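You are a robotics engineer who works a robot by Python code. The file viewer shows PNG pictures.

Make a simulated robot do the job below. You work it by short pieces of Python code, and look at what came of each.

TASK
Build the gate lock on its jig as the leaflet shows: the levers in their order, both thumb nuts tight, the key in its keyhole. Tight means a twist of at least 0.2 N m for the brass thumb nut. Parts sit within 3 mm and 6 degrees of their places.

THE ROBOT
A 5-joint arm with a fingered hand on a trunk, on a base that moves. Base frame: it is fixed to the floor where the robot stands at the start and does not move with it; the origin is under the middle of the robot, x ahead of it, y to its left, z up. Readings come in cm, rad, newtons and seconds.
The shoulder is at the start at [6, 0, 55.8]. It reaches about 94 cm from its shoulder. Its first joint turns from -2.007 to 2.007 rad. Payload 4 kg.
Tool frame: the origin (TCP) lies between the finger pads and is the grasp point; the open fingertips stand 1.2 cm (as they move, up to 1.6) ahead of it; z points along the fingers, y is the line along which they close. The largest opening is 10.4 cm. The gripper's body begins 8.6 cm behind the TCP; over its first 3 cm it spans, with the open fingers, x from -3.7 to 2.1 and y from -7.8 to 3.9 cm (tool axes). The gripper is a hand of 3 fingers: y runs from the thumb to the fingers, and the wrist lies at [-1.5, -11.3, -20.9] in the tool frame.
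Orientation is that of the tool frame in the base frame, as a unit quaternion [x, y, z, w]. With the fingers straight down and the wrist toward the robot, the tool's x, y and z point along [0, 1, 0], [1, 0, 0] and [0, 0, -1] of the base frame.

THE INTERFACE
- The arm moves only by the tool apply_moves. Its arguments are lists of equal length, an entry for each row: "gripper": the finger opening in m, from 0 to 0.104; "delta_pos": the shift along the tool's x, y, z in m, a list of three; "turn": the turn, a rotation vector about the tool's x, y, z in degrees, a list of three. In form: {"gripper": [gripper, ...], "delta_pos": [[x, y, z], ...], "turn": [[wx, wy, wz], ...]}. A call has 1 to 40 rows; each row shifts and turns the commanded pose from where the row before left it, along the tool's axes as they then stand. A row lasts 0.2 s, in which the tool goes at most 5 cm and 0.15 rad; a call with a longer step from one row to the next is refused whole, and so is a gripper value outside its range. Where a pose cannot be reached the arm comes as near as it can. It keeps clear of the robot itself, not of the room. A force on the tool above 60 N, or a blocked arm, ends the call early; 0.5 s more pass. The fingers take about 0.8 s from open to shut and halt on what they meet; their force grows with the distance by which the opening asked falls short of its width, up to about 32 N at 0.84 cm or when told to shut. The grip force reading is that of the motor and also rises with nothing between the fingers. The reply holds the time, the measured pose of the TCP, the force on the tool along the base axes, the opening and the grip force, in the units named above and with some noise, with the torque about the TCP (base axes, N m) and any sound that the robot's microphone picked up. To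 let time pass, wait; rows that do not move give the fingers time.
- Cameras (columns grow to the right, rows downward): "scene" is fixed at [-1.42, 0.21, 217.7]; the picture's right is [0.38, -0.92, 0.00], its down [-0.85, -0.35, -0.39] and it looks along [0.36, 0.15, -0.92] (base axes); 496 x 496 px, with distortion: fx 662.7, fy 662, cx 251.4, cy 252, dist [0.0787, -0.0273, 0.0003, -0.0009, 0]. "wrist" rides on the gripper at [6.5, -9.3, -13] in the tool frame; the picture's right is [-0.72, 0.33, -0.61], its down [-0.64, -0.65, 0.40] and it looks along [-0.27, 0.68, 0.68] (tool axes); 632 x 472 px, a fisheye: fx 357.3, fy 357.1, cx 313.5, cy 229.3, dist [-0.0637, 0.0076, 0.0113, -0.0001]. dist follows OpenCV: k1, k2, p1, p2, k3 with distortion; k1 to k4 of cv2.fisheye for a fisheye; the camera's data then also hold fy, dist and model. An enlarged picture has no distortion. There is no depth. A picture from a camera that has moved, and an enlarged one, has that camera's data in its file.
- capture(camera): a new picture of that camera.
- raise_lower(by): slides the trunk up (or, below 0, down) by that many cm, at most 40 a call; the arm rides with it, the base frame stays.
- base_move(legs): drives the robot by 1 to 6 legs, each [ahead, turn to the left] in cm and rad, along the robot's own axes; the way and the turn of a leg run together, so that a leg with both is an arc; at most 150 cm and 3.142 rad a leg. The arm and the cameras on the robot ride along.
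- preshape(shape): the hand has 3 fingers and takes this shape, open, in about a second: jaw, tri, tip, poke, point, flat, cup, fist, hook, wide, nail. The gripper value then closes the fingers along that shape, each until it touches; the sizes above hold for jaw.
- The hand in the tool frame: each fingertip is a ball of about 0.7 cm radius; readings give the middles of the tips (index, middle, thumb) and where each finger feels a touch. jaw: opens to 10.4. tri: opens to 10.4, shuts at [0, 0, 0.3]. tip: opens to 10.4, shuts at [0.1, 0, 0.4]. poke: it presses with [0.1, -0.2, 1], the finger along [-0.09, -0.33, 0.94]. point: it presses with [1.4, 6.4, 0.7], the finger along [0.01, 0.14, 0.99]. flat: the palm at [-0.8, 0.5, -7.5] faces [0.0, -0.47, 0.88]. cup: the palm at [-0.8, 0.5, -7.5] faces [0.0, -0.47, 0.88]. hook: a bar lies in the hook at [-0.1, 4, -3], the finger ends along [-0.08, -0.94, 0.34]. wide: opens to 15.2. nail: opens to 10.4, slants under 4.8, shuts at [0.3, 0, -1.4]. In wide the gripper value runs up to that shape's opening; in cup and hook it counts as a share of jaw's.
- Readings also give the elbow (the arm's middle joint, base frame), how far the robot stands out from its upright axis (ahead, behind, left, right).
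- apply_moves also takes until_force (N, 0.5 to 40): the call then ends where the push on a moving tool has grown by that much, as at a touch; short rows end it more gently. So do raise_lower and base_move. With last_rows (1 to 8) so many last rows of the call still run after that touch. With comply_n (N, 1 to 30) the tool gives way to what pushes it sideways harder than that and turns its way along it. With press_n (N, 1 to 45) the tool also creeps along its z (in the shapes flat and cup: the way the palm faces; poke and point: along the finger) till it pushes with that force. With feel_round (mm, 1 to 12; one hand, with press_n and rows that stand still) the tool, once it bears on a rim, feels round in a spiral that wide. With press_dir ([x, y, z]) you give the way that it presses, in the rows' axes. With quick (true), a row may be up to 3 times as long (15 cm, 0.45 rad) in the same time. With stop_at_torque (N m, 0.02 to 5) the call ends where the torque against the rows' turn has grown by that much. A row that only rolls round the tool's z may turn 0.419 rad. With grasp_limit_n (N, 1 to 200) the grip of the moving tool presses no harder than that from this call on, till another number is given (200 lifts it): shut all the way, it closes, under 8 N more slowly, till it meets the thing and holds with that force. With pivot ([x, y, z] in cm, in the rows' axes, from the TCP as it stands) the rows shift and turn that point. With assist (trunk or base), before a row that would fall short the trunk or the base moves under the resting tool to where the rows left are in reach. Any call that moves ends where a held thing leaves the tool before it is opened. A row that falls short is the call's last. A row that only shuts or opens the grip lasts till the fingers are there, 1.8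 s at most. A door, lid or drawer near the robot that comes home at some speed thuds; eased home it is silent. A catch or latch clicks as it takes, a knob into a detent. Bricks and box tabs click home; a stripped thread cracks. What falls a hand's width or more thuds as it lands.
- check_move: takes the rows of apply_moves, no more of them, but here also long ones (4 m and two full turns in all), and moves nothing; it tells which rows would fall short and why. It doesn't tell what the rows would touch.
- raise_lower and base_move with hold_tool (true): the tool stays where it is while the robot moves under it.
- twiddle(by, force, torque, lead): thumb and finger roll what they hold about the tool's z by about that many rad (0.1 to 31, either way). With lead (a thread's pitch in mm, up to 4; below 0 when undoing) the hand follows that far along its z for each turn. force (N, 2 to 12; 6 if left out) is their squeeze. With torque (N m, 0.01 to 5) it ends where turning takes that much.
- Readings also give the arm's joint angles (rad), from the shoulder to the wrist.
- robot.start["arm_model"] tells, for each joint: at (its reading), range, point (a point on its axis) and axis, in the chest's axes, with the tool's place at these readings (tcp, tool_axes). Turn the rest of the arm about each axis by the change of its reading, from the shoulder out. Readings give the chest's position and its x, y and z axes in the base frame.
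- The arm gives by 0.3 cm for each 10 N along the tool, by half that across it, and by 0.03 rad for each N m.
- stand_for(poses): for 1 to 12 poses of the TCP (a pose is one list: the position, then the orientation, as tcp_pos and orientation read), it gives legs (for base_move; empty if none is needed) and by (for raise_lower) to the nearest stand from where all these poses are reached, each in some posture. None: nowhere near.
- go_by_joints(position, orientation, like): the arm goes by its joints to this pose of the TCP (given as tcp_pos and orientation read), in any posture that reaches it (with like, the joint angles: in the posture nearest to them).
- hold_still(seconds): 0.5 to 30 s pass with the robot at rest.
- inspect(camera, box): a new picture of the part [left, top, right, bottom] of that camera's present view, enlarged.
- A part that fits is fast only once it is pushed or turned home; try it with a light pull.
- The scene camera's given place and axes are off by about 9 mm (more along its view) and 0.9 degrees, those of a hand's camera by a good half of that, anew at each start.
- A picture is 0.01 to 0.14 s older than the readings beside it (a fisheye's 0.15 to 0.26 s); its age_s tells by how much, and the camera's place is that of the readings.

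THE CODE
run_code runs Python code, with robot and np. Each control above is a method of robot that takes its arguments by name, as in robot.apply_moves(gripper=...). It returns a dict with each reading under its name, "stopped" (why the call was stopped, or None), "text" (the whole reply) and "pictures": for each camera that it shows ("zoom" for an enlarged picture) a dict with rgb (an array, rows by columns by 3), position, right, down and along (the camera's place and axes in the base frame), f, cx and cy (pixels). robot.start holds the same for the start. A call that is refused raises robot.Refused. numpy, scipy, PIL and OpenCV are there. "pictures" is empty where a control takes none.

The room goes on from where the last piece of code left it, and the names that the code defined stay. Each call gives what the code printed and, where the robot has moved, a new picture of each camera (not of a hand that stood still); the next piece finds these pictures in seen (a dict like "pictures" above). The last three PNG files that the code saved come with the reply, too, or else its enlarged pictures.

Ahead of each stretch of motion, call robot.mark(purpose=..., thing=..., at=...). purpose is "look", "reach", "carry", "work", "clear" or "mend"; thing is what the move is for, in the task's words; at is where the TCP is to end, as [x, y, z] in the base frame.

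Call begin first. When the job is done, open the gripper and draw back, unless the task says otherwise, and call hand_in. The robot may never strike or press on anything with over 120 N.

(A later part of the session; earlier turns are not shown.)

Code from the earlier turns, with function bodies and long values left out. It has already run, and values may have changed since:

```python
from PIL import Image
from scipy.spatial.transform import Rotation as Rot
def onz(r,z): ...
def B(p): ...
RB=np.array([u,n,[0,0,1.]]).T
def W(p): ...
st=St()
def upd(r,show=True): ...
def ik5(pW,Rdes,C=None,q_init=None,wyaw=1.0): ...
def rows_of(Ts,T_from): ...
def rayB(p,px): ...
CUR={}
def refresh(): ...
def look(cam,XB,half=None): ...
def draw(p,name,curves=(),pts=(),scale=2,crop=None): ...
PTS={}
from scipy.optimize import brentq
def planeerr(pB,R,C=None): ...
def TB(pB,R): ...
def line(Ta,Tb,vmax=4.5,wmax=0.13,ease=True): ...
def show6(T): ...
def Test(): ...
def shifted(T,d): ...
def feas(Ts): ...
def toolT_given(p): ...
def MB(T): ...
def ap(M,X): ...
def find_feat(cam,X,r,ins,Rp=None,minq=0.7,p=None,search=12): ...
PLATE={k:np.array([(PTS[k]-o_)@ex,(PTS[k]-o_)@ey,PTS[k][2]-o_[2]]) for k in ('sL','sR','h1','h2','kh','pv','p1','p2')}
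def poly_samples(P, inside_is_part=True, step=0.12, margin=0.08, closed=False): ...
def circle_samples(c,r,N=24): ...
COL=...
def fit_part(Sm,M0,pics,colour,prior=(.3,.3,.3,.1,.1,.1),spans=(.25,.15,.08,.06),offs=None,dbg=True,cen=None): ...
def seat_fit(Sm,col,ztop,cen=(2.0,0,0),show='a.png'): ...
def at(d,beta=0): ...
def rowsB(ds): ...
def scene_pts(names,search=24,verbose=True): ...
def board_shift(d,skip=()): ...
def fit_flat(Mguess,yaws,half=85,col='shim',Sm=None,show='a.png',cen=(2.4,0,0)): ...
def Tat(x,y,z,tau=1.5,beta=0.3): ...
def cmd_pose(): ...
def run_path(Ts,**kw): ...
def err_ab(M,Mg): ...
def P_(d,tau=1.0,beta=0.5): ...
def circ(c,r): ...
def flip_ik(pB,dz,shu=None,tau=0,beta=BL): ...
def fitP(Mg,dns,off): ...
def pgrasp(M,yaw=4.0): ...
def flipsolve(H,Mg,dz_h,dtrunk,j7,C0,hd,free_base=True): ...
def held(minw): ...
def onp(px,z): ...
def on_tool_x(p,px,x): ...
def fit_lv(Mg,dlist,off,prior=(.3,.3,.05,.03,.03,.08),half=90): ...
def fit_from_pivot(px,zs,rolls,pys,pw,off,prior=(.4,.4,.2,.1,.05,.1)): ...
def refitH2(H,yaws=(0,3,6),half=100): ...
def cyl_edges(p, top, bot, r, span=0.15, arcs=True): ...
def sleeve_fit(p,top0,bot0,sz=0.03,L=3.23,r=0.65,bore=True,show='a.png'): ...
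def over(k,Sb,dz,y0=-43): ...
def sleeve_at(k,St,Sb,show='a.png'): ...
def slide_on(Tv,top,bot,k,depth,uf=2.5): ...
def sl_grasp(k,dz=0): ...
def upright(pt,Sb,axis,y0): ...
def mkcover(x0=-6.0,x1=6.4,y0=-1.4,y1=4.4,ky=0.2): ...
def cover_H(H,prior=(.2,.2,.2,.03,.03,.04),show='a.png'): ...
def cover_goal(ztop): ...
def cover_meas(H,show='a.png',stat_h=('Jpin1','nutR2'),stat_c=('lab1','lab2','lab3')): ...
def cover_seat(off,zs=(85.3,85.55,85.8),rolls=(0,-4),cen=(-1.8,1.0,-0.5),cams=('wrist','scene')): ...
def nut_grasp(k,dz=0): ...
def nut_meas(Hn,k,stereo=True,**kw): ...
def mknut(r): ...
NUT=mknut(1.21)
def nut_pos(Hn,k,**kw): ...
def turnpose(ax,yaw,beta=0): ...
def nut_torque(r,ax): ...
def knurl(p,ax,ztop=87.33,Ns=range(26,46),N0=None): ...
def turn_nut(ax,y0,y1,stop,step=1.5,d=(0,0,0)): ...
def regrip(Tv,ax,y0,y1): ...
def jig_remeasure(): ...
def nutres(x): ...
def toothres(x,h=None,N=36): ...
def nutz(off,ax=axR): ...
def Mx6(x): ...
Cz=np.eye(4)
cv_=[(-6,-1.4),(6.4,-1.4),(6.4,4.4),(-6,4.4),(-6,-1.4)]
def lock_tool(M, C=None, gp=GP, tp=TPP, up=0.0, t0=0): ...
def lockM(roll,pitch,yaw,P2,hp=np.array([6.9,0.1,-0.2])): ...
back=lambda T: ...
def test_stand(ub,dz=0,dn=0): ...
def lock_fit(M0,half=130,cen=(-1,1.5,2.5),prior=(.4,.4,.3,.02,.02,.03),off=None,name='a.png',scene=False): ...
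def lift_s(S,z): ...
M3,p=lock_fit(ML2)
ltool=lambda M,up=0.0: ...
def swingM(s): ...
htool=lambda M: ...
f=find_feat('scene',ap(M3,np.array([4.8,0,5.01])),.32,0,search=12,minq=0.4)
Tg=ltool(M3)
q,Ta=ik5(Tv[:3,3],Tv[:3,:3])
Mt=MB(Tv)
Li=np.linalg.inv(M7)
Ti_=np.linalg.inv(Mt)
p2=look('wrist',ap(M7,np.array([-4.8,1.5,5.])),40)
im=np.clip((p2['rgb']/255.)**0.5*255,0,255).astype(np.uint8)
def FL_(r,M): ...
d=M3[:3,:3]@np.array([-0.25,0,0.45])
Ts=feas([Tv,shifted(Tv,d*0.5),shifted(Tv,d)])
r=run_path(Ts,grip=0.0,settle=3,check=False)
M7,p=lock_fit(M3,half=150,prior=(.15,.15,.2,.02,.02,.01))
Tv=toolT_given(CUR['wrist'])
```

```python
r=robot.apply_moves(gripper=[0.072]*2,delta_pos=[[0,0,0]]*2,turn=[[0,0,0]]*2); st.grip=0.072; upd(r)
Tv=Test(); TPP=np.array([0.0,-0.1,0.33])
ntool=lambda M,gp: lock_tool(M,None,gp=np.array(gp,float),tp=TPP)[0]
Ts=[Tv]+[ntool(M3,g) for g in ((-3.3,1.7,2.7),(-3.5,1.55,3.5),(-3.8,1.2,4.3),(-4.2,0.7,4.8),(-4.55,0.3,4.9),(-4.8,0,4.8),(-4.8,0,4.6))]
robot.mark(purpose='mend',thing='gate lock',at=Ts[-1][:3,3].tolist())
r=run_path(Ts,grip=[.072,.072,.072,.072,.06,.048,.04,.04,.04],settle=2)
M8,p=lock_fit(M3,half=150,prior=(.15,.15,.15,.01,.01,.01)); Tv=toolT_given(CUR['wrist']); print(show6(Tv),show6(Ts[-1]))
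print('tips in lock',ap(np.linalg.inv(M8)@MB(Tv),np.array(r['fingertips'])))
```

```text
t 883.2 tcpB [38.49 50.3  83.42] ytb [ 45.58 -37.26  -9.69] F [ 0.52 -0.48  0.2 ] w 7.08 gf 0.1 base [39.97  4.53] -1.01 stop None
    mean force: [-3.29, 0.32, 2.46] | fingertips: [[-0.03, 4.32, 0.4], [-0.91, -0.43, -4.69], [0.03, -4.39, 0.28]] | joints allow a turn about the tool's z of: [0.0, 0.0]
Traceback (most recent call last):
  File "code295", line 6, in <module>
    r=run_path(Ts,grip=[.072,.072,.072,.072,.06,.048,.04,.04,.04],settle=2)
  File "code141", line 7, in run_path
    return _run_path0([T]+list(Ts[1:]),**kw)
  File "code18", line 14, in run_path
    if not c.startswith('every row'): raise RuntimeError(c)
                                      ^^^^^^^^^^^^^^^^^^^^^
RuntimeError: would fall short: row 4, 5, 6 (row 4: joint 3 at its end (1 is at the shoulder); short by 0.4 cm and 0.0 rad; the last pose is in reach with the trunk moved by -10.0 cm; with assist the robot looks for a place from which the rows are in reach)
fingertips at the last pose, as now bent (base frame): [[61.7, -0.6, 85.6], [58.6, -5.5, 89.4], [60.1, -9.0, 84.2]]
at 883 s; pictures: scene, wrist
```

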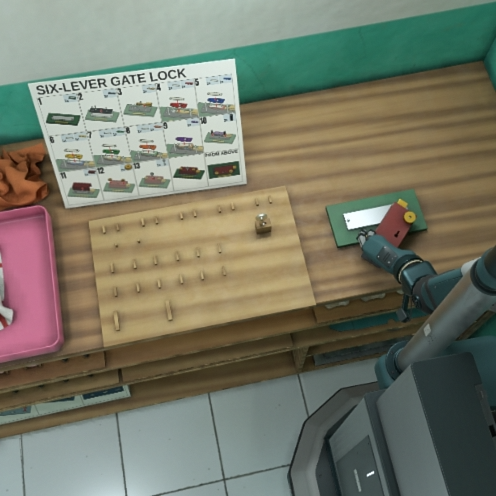

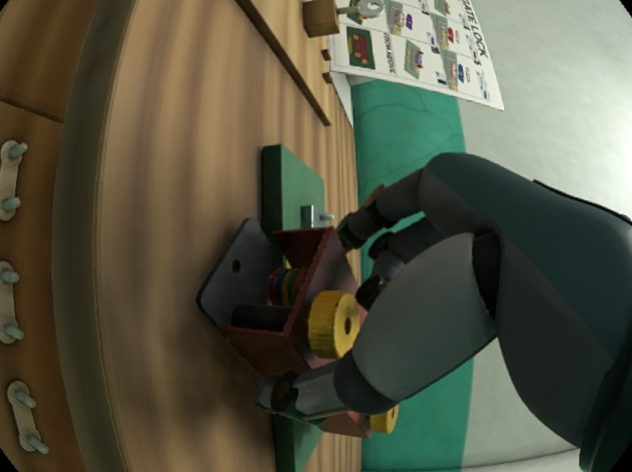

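```python
def ntool2(M,gp,phi,tp=None):
    tp=TPP if tp is None else tp
    def mk(t):
        R=RB@M[:3,:3]@Rot.from_euler('z',phi,degrees=True).as_matrix()@np.diag([-1.,1,-1])@Rot.from_euler('y',t,degrees=True).as_matrix()
        return ap(M,np.array(gp,float))-B(R@tp),R
    t=brentq(lambda t:planeerr(*mk(t)),-55,55); st.rel=t; return TB(*mk(t))
e0=np.degrees(Rot.from_matrix(M3[:3,:3]).as_euler('xyz')); P20=ap(M3,np.array([6.9,0.1,-0.17])); P21=np.r_[P20[:2],82.22]
for phi in (-10,-15,-20,-25):
    out=[]
    for M in (M3,swingM(.3),swingM(.65),swingM(1),lockM(0,0,0.7,P21)):
        T=ntool2(M,(-4.8,0,4.4),phi); q,_=ik5(T[:3,3],T[:3,:3]); out.append((round(st.rel),show6(T)[3:].round().tolist(),q[[0,3]].round(2).tolist()))
    print(phi,out)
```

```text
-10 [(-17, [35.0, -25.0, -11.0], [-1.78, 2.56]), (-14, [21.0, -8.0, 1.0], [-1.76, 2.24]), (-3, [6.0, 3.0, 1.0], [-1.75, 2.15]), (8, [-9.0, 13.0, 1.0], [-1.73, 2.1]), (14, [-9.0, 14.0, 0.0], [-1.74, 2.12])]
-15 [(-13, [30.0, -20.0, -11.0], [-1.77, 2.55]), (-11, [16.0, -5.0, 2.0], [-1.76, 2.23]), (0, [1.0, 6.0, 2.0], [-1.75, 2.15]), (11, [-14.0, 17.0, 2.0], [-1.73, 2.12]), (18, [-14.0, 18.0, 0.0], [-1.74, 2.15])]
-20 [(-10, [25.0, -15.0, -12.0], [-1.76, 2.54]), (-7, [11.0, -1.0, 2.0], [-1.75, 2.22]), (4, [-4.0, 9.0, 2.0], [-1.74, 2.16]), (16, [-19.0, 21.0, 2.0], [-1.72, 2.15]), (23, [-19.0, 23.0, 0.0], [-1.73, 2.18])]
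-25 [(-6, [20.0, -11.0, -12.0], [-1.75, 2.53]), (-4, [6.0, 2.0, 3.0], [-1.74, 2.22]), (7, [-9.0, 13.0, 3.0], [-1.73, 2.18]), (21, [-24.0, 26.0, 3.0], [-1.72, 2.18]), (28, [-24.0, 28.0, 0.0], [-1.73, 2.23])]
at 883 s; pictures: none, as the robot has not moved
```

```python
PHI=-17
Tv=Test()
wp=(((-3.3,1.7,2.8),0),((-3.45,1.6,3.7),0),((-3.6,1.4,4.5),-2),((-3.9,1.0,4.9),-6),((-4.3,0.6,4.95),-10.5),((-4.6,0.25,4.9),-14.5),((-4.8,0,4.75),-17),((-4.8,0,4.5),-17))
Ts=[Tv]+[ntool2(M3,g,ph) for g,ph in wp]
for T in Ts: print(show6(T),ik5(T[:3,3],T[:3,:3])[0][3].round(3))
Tall=Ts+[ntool2(swingM(s),(-4.8,0,4.4),PHI) for s in np.linspace(0,1,11)]
dp,tn=rows_of(Tall[1:],Tall[0]); c=robot.check_move(gripper=[0.04]*len(dp),delta_pos=dp,turn=tn)['text']; print(c)
if c.startswith('every row'):
    robot.mark(purpose='mend',thing='gate lock',at=Ts[-1][:3,3].tolist())
    r=run_path(Ts,grip=[.072,.072,.072,.072,.072,.058,.046,.04,.04,.04],settle=2)
    M8,p=lock_fit(M3,half=150,prior=(.15,.15,.15,.01,.01,.01)); Tv=toolT_given(CUR['wrist']); print(show6(Tv),show6(Ts[-1]))
    print('tips in lock',ap(np.linalg.inv(M8)@MB(Tv),np.array(r['fingertips'])))
```

```text
[ 38.46  50.29  83.5   45.72 -37.31  -9.78] 2.518
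[ 38.18  49.84  84.2   45.4  -36.19  -9.42] 2.525
[ 38.14  49.46  85.04  45.4  -36.01  -9.42] 2.537
[ 38.18  49.05  85.77  43.39 -33.56  -9.73] 2.54
[ 38.27  48.5   86.06  39.38 -29.05 -10.33] 2.54
[ 38.28  47.96  85.99  34.84 -24.25 -10.94] 2.54
[ 38.33  47.54  85.85  30.79 -20.29 -11.43] 2.543
[ 38.38  47.27  85.63  28.26 -17.9  -11.71] 2.547
[ 38.38  47.33  85.39  28.26 -17.92 -11.71] 2.545
every row is in reach
fingertips at the last pose, as now bent (base frame): [[70.8, 4.0, 87.6], [67.2, 0.2, 92.2], [62.5, 1.2, 87.9]]
t 885.7 tcpB [38.3  47.31 85.38] ytb [ 28.23 -17.92 -12.03] F [ 1.07 -3.04  7.3 ] w 3.64 gf 0.0 base [39.98  4.48] -1.01 stop None
    mean force: [-0.85, -0.29, 5.46] | fingertips: [[0.23, 2.12, 0.28], [-0.87, -0.39, -4.96], [0.04, -2.41, 0.34]] | touch: [[0.42, 2.26, 1.1], -, -] | joints allow a turn about the tool's z of: [0.0, 0.0]
  edges [93] of 186 inl 0.97 med 0.47 pos [41.95 50.88 84.68] rot [ 8.6  -9.62 44.27]
  h1 [36.35 48.22 80.42] h2 [46.8  56.47 82.45]
[ 38.26  47.5   85.09  28.31 -17.77 -11.97] [ 38.38  47.33  85.39  28.26 -17.92 -11.71]
tips in lock [[-4.39  2.42  4.4 ]
 [-5.1  -0.09  9.71]
 [-5.56 -1.96  4.3 ]]
at 886 s; pictures: scene, wrist, a.png
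```

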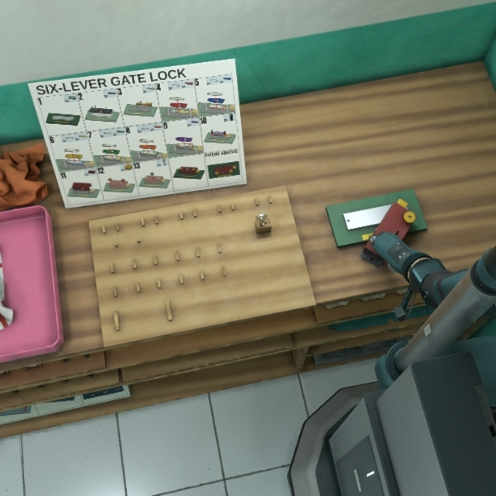

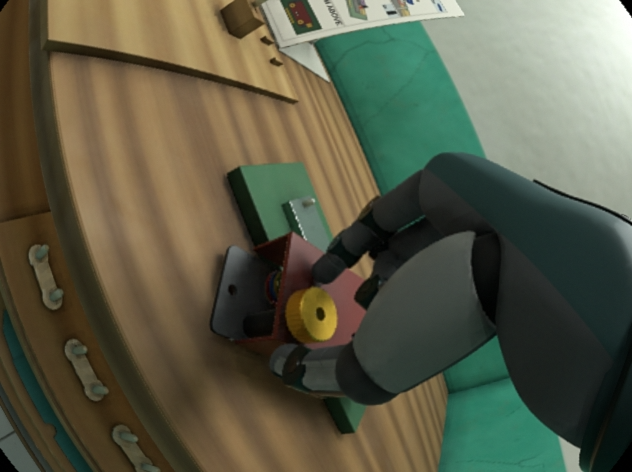

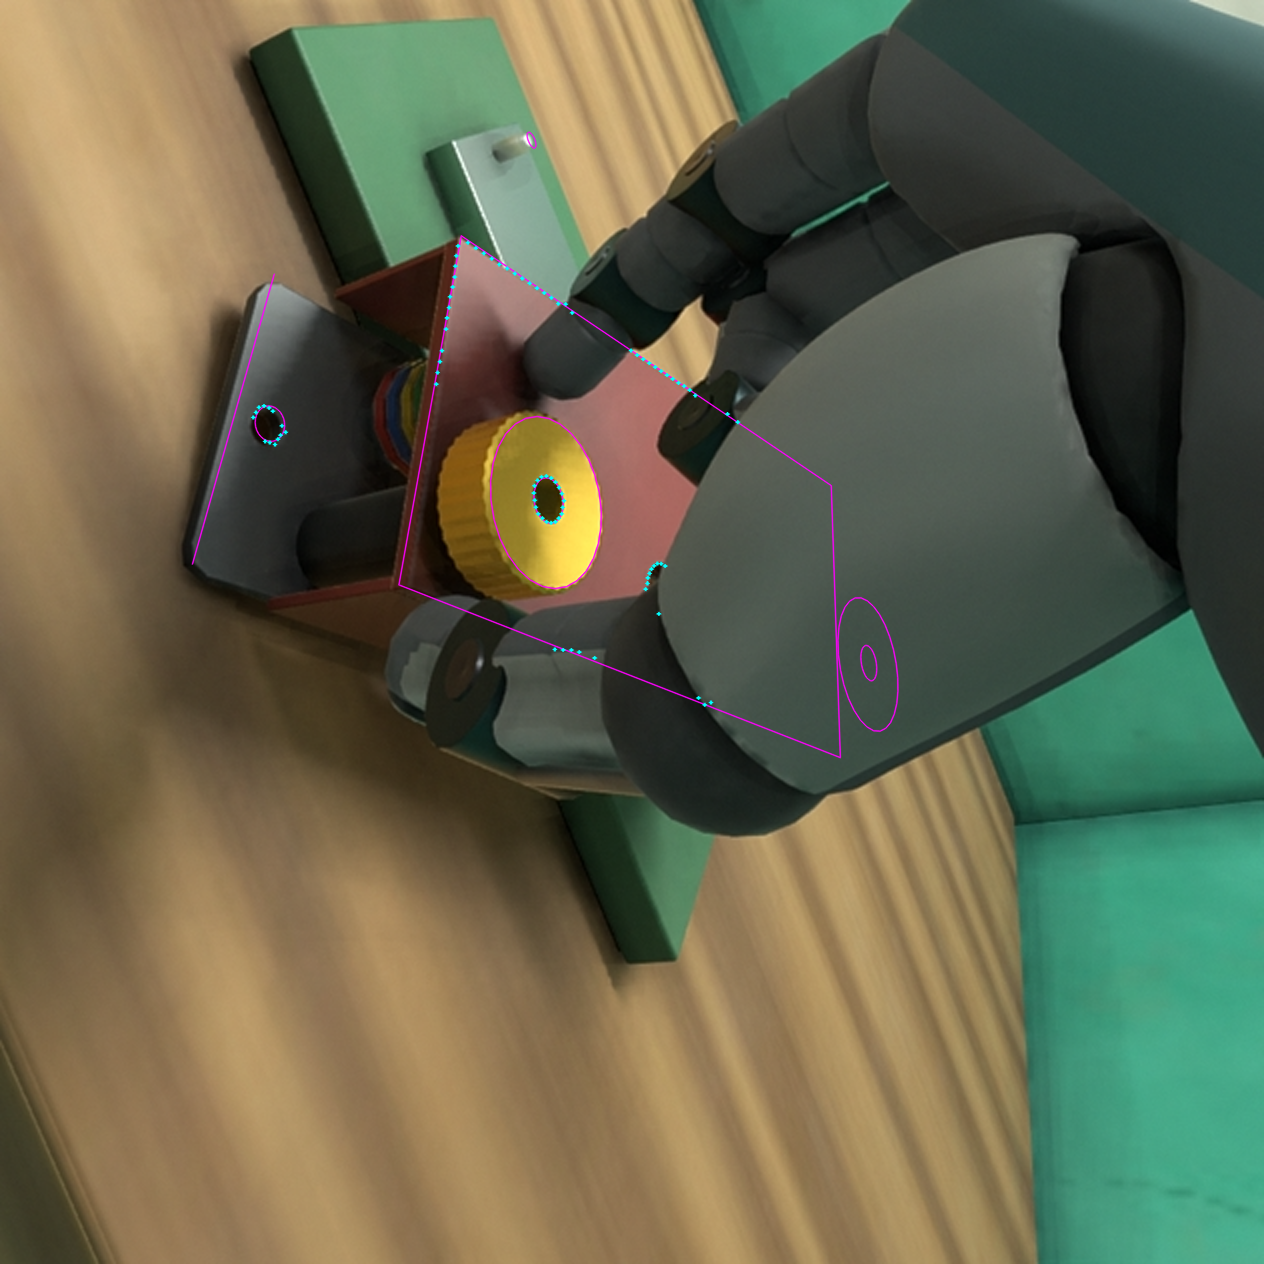

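```python
Hl_=np.linalg.inv(M8)@MB(Tv); print('touch in lock',ap(Hl_,np.array(r['touch'][0])))
tl=ap(Hl_,np.array(r['fingertips'])); mid=tl[[0,2]].mean(0)
d=M8[:3,:3]@(np.array([-4.8,0.05,4.56])-mid); print(d)
q,Ta=ik5(Tv[:3,3],Tv[:3,:3]); Ta[:3,3]=Tv[:3,3]
r=run_path([Ta]+feas([shifted(Ta,M8[:3,2]*0.12),shifted(Ta,d*0.9)]),grip=0.04,settle=3,check=False)
def nut_in_tool(M0,k=-4.8,name='a.png'):
    refresh(); p=look('wrist',ap(M0,np.array([k,0,4.6])),75); Tv=toolT_given(CUR['wrist'])
    f=find_feat('wrist',ap(M0,np.array([k,0,5.01])),.32,0,p=p,search=30,minq=0.3)
    Mn0=M0@Mx6(np.array([k,0,5.01,0,0,0])); 
    if f: Mn0[:3,3]=onz(rayB(p,f[1]),Mn0[2,3])
    Mn_,E=fit_part(NUT,Mn0,[p],COL['nut'],prior=(.3,.3,.3,.02,.02,.001),spans=(.2,.12,.08,.06),dbg=True)
    draw(p,name,curves=[ap(Mn_,circ(np.zeros(3),1.21)),ap(Mn_,circ(np.zeros(3),.32))],scale=2)
    tl=ap(np.linalg.inv(Mn_)@MB(Tv),np.array(st.r['fingertips'])); print('  tips from nut top',tl[[0,2]].round(2).tolist(),'mid',tl[[0,2]].mean(0)); return Mn_,Tv,tl
Mn_,Tv,tl=nut_in_tool(M8)
```

```text
touch in lock [-4.38  2.58  3.56]
[ 0.25 -0.05  0.21]
t 891.3 tcpB [38.65 47.54 85.41] ytb [ 28.08 -18.22 -11.78] F [0.2  0.11 0.3 ] w 4.02 gf 0.1 base [39.97  4.54] -1.01 stop None
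    mean force: [1.51, -0.74, -0.34] | fingertips: [[0.01, 2.86, 0.33], [-0.89, -0.33, -4.7], [-0.01, -2.82, 0.28]] | joints allow a turn about the tool's z of: [0.0, 0.0]
  edges [158] of 160 inl 0.93 med 0.6 pos [38.31 47.14 85.61] rot [ 9.07 -8.83 44.39]
  tips from nut top [[1.44, 2.59, -0.68], [-0.27, -2.82, -0.68]] mid [ 0.58 -0.12 -0.68]
at 891 s; pictures: scene, wrist, a.png
```

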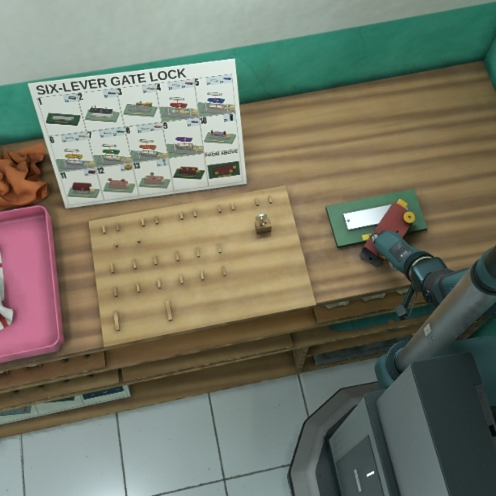

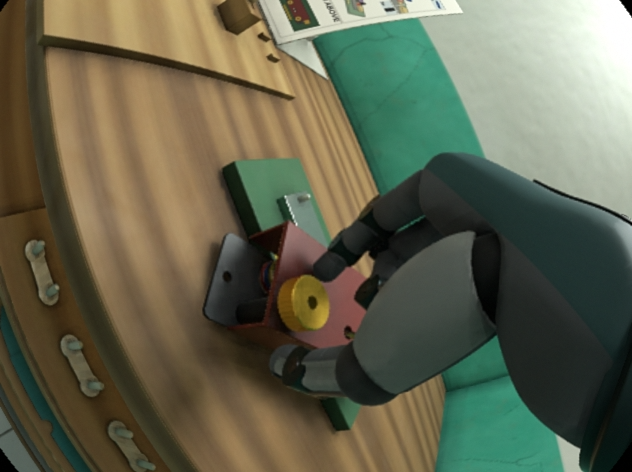

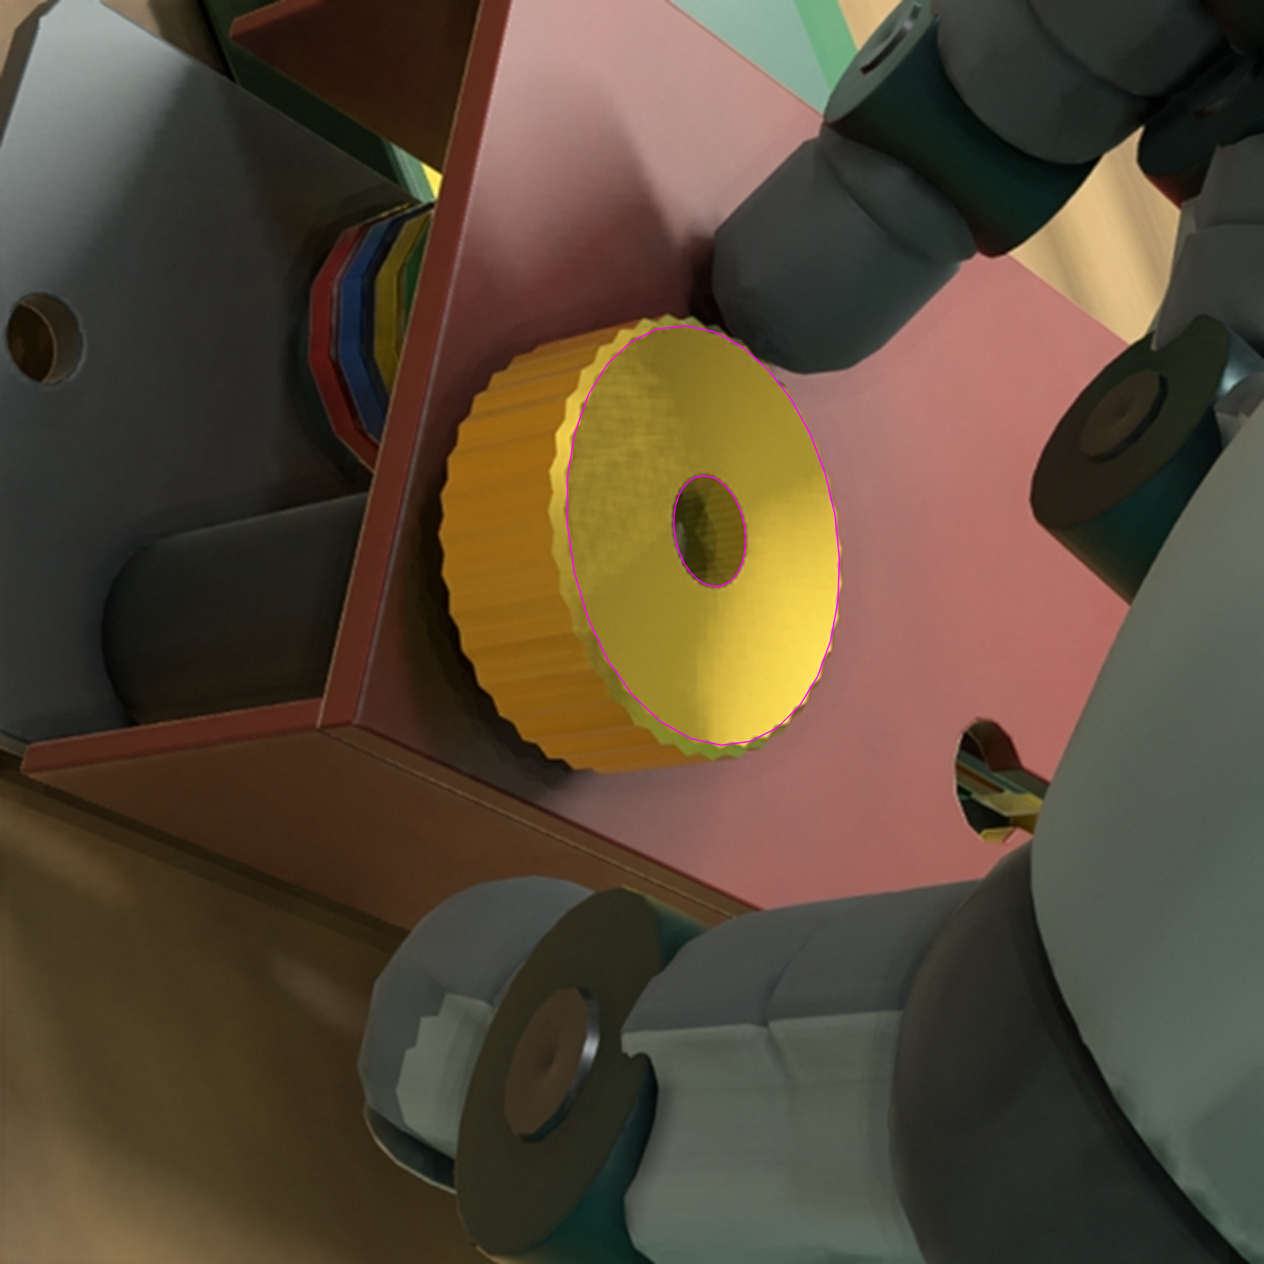

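```python
Sedge2=np.array(poly_samples([(-6,-1.4),(6.4,-1.4),(6.4,4.4),(-6,4.4)],step=0.15,margin=0.15,closed=True))
def visible(S,M,p):
    # drop cover samples that a nut hides
    o=ap(np.linalg.inv(M@Cz),rayB(p,(p['cx'],p['cy']))[0]); ok=np.ones(len(S),bool)
    for x in (-4.8,4.8):
        for z in np.linspace(0.3,1.55,6):
            P=S[:,:3]+(o-S[:,:3])*((z-S[:,2])/(o[2]-S[:,2]))[:,None]; ok&=~((np.hypot(P[:,0]-x,P[:,1])<1.6)&(S[:,2]<0.1))
    return S[ok]
def lock_fit2(M0,half=130,cen=(-3,1.5,3),prior=(.3,.3,.3,.02,.02,.02),name='a.png',nuts=(-4.8,),spans=(.3,.2,.1,.06)):
    refresh(); p=look('wrist',ap(M0,np.array(cen,float)),half); Tv=toolT_given(CUR['wrist'])
    S=np.vstack([visible(np.vstack([Sedge2,[s for s in circle_samples((0,.2),.42,24) if s[0]<0.3]]),M0,p)]+[NUT[::3]+[x,0,1.53,0,0,0] for x in nuts])
    Mc_,E=fit_part(S,M0@Cz,[p],lambda c:COL['cover'](c)|COL['nut'](c),prior=prior,spans=spans); M=Mc_@np.linalg.inv(Cz)
    draw(p,name,curves=[ap(M,np.array([(a,b_,3.48) for a,b_ in cv_]))]+[ap(M,circ(np.array([x,0,5.01]),rr)) for x in (-4.8,4.8) for rr in (1.21,.32)]+[circ(PTS['Jpin1'],.2),ap(M,circ(PLATE['h1'],.3))],pts=list(E[0][2]),scale=2)
    tl=ap(np.linalg.inv(M)@MB(Tv),np.array(st.r['fingertips']))
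    print('  h1',ap(M,PLATE['h1']),'h2',ap(M,PLATE['h2']),'tips',tl[[0,2]].round(2).tolist(),'mid',tl[[0,2]].mean(0)); return M,p,Tv,tl
M9,p,Tv,tl=lock_fit2(M3); print(show6(Tv),'nut by M3',ap(M3,np.array([-4.8,0,5.01])),'now',ap(M9,np.array([-4.8,0,5.01])))
print(ap(np.linalg.inv(M3)@MB(Tv),np.array(st.r['fingertips']))[[0,2]].mean(0))
```

```text
edges [146] of 264 inl 0.99 med 0.36 pos [41.91 51.07 84.74] rot [10.04 -9.7  42.52]
  h1 [36.17 48.64 80.52] h2 [46.87 56.58 82.54] tips [[-3.74, 2.47, 4.55], [-5.29, -3.0, 4.64]] mid [-4.51 -0.26  4.59]
[ 38.76  47.49  85.29  28.17 -18.18 -11.78] nut by M3 [38.48 47.23 85.56] now [38.41 47.5  85.42]
[-4.4  -0.05  4.4 ]
at 891 s; pictures: a.png
```

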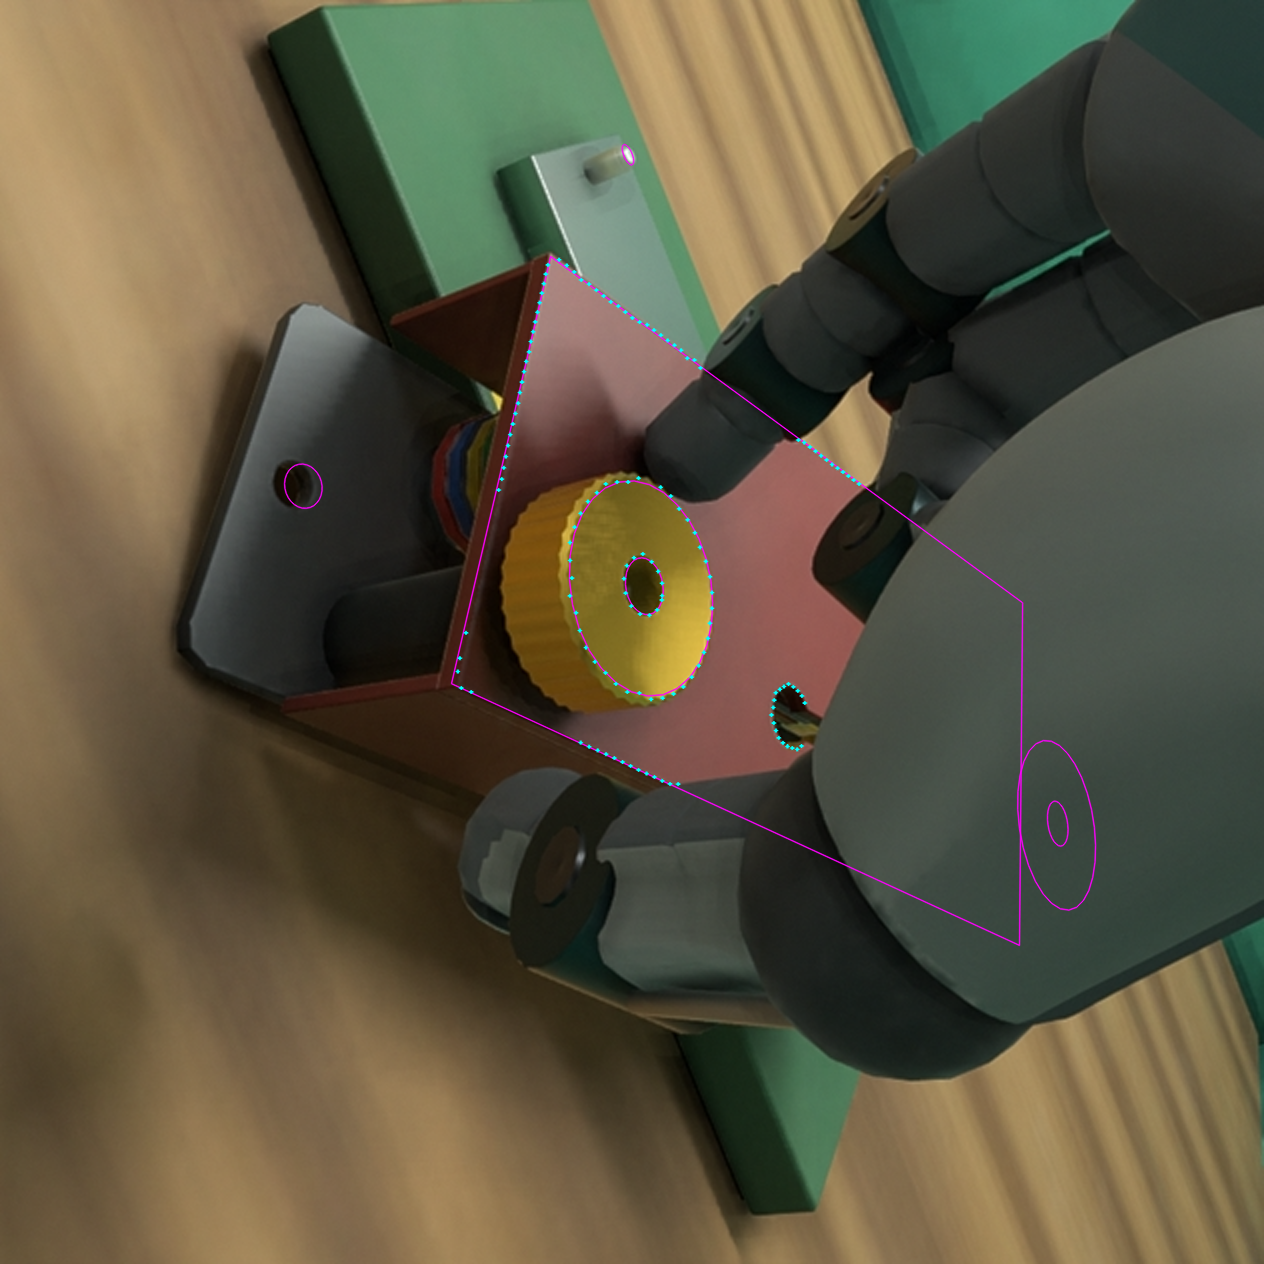

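```python
d=M3[:3,:3]@np.array([-0.40,0.14,0.04])
q,Ta=ik5(Tv[:3,3],Tv[:3,:3]); Ta[:3,3]=Tv[:3,3]
r=run_path([Ta]+feas([shifted(Ta,d*0.5),shifted(Ta,d)]),grip=0.04,settle=3,check=False)
M9,p,Tv,tl=lock_fit2(M3,name='b.png'); print(show6(Tv),'by M3',ap(np.linalg.inv(M3)@MB(Tv),np.array(st.r['fingertips']))[[0,2]].mean(0))
Mn_,Tv,tl=nut_in_tool(M3)
```

```text
t 892.4 tcpB [38.6  47.23 85.32] ytb [ 28.22 -17.94 -11.92] F [1.6  1.45 0.5 ] w 4.07 gf 0.0 base [39.98  4.55] -1.01 stop None
    mean force: [3.22, -1.15, 0.09] | fingertips: [[0.01, 2.87, 0.31], [-0.89, -0.33, -4.7], [-0.01, -2.82, 0.28]] | joints allow a turn about the tool's z of: [0.0, 0.0]
  edges [137] of 264 inl 0.98 med 0.39 pos [41.93 51.06 84.81] rot [10.07 -9.73 42.75]
  h1 [36.2  48.61 80.6 ] h2 [46.86 56.59 82.62] tips [[-4.07, 2.54, 4.53], [-5.62, -2.94, 4.6]] mid [-4.85 -0.2   4.56]
[ 38.51  47.3   85.28  28.39 -18.04 -11.83] by M3 [-4.71 -0.01  4.44]
  edges [159] of 160 inl 0.91 med 0.58 pos [38.34 47.11 85.68] rot [ 9.29 -8.74 43.93]
  tips from nut top [[1.08, 2.68, -0.71], [-0.56, -2.77, -0.73]] mid [ 0.26 -0.04 -0.72]
at 892 s; pictures: scene, wrist, b.png, a.png
```

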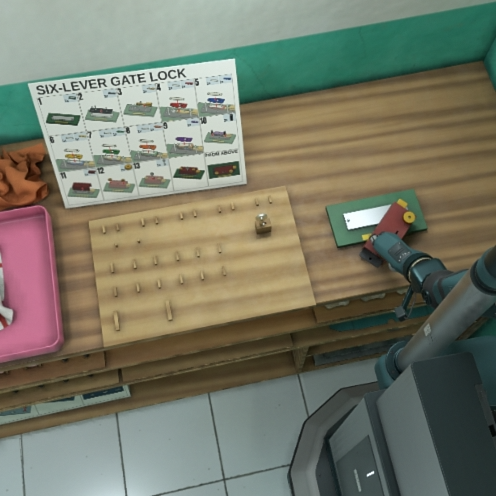

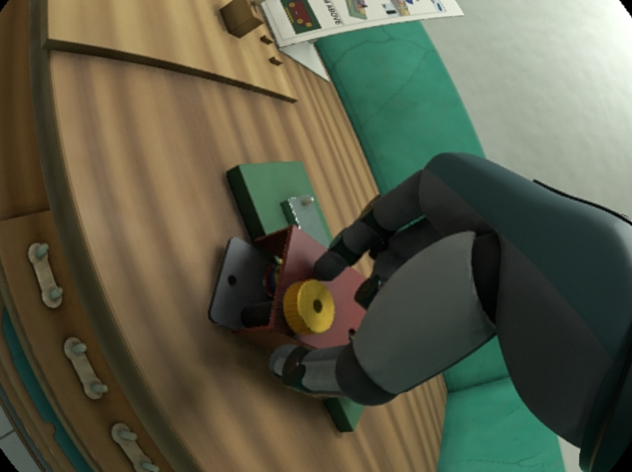

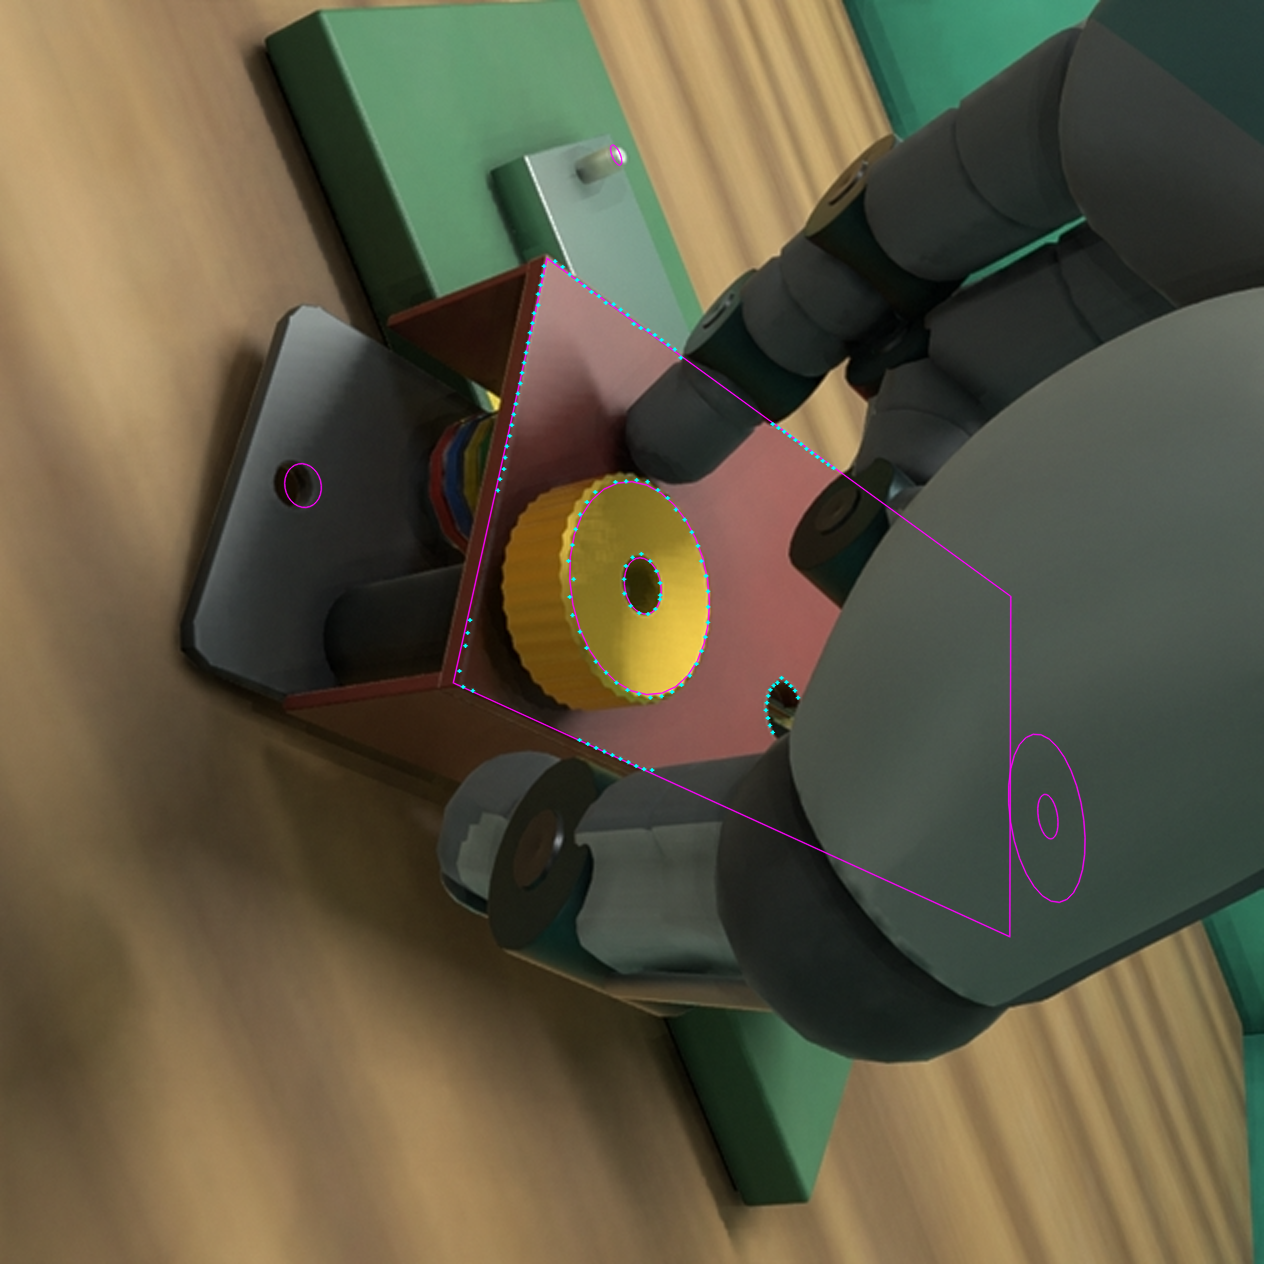

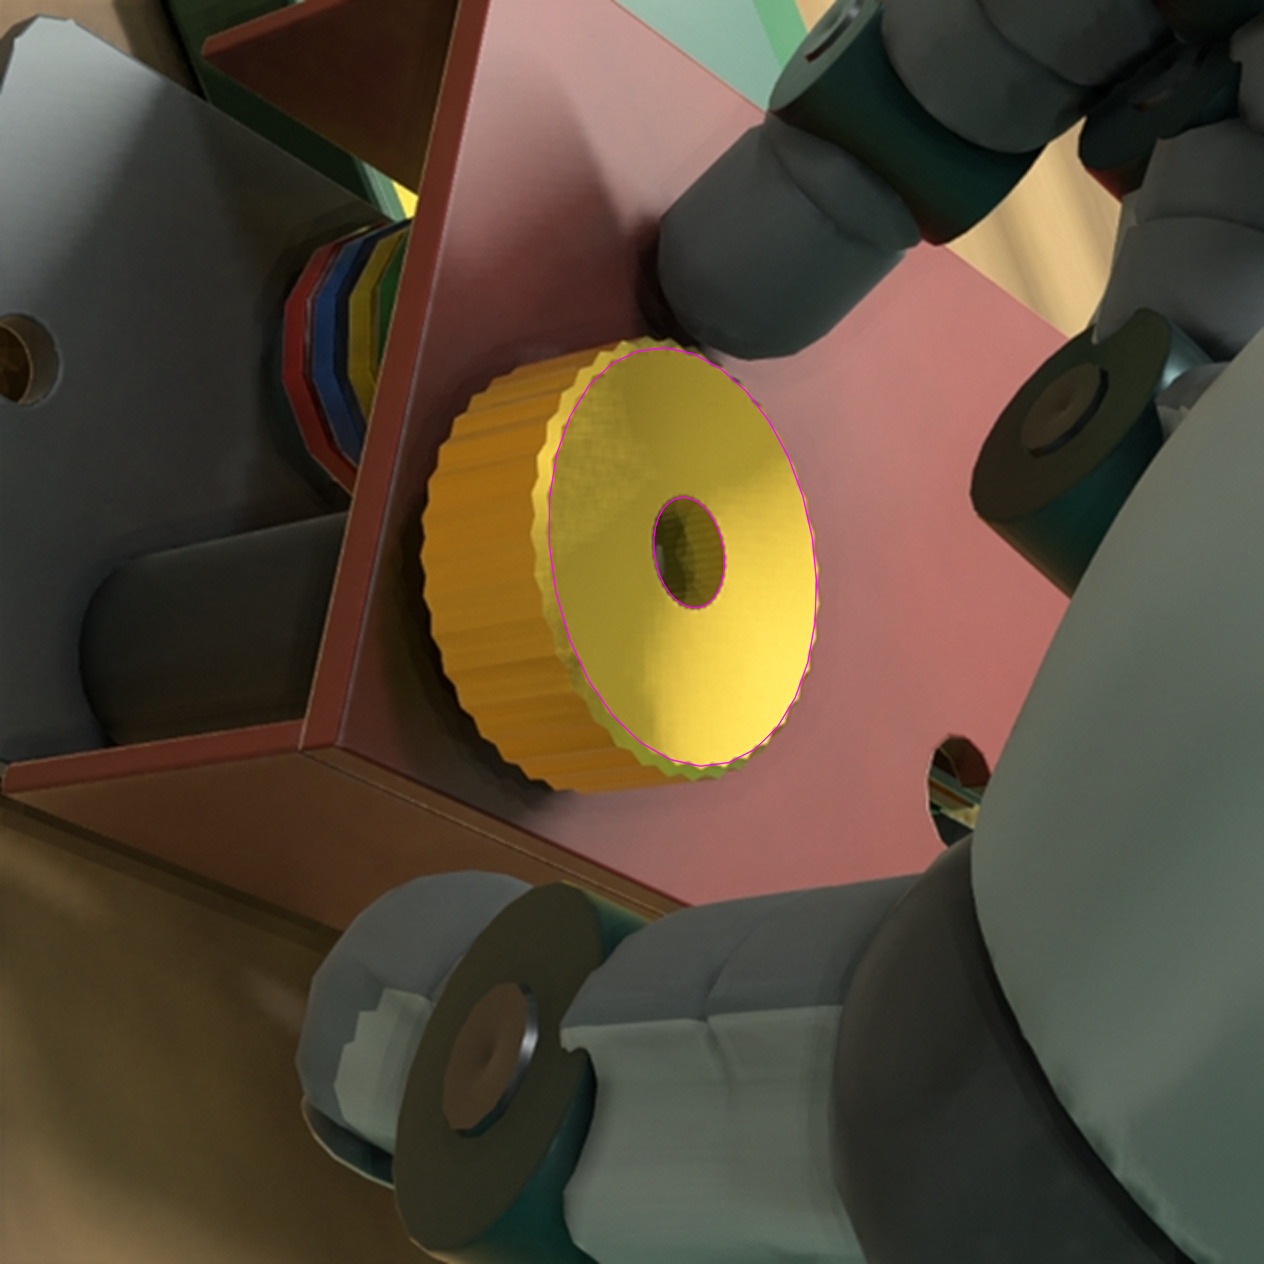

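```python
d=M3[:3,:3]@np.array([-0.06,0.03,0.17])
q,Ta=ik5(Tv[:3,3],Tv[:3,:3]); Ta[:3,3]=Tv[:3,3]
r=run_path([Ta]+feas([shifted(Ta,d)]),grip=0.04,settle=2,check=False)
r=robot.apply_moves(gripper=[0.0]*3,delta_pos=[[0,0,0]]*3,turn=[[0,0,0]]*3,grasp_limit_n=12); st.grip=0.0; upd(r)
r=upd(robot.hold_still(seconds=0.5)); print('force in lock axes',FL_(r,M3))
M9,p,Tv,tl=lock_fit2(M3,name='a.png'); print(show6(Tv),'by M3',ap(np.linalg.inv(M3)@MB(Tv),np.array(st.r['fingertips']))[[0,2]])
```

```text
t 893.6 tcpB [38.2  47.09 85.54] ytb [ 28.55 -17.75 -11.81] F [ 0.36 -0.   -0.2 ] w 4.0 gf 0.1 base [39.96  4.52] -1.0 stop None
    mean force: [-0.13, 0.13, 0.02] | fingertips: [[0.0, 2.78, 0.39], [-0.89, -0.33, -4.7], [-0.01, -2.82, 0.28]] | joints allow a turn about the tool's z of: [0.0, 0.0]
t 895.7 tcpB [38.2  47.19 85.57] ytb [ 28.55 -17.75 -11.81] F [-0.25  2.47  1.2 ] w 1.9 gf 11.9 base [39.97  4.55] -1.01 stop None
    mean force: [0.55, 0.76, 0.14] | fingertips: [[0.08, 1.6, 0.41], [-0.92, -0.3, -5.63], [-0.01, -1.84, 0.31]] | touch: [[0.12, 1.11, 0.37], -, [-0.06, -1.42, 0.28]] | joints allow a turn about the tool's z of: [0.0, 0.0]
t 896.2 tcpB [38.21 47.18 85.57] ytb [ 28.55 -17.75 -11.81] F [-0.09  1.64  1.9 ] w 1.9 gf 12.1 base [39.97  4.55] -1.01 stop None
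    mean force: [1.35, 1.38, 1.07] | fingertips: [[0.08, 1.6, 0.41], [-0.83, -0.35, -5.84], [-0.01, -1.84, 0.31]] | touch: [[0.14, 1.2, 0.41], -, [-0.02, -1.42, 0.38]]
force in lock axes [1.2 1.8 0.6]
  edges [103] of 265 inl 0.99 med 0.43 pos [41.8  51.02 84.71] rot [10.07 -9.45 42.97]
  h1 [36.07 48.53 80.52] h2 [46.71 56.56 82.48] tips [[-4.71, 1.55, 4.65], [-5.59, -1.78, 4.78]] mid [-5.15 -0.11  4.72]
[ 38.08  47.19  85.42  28.53 -17.77 -11.94] by M3 [[-4.67  1.77  4.47]
 [-5.6  -1.55  4.57]]
at 896 s; pictures: scene, wrist, a.png
```

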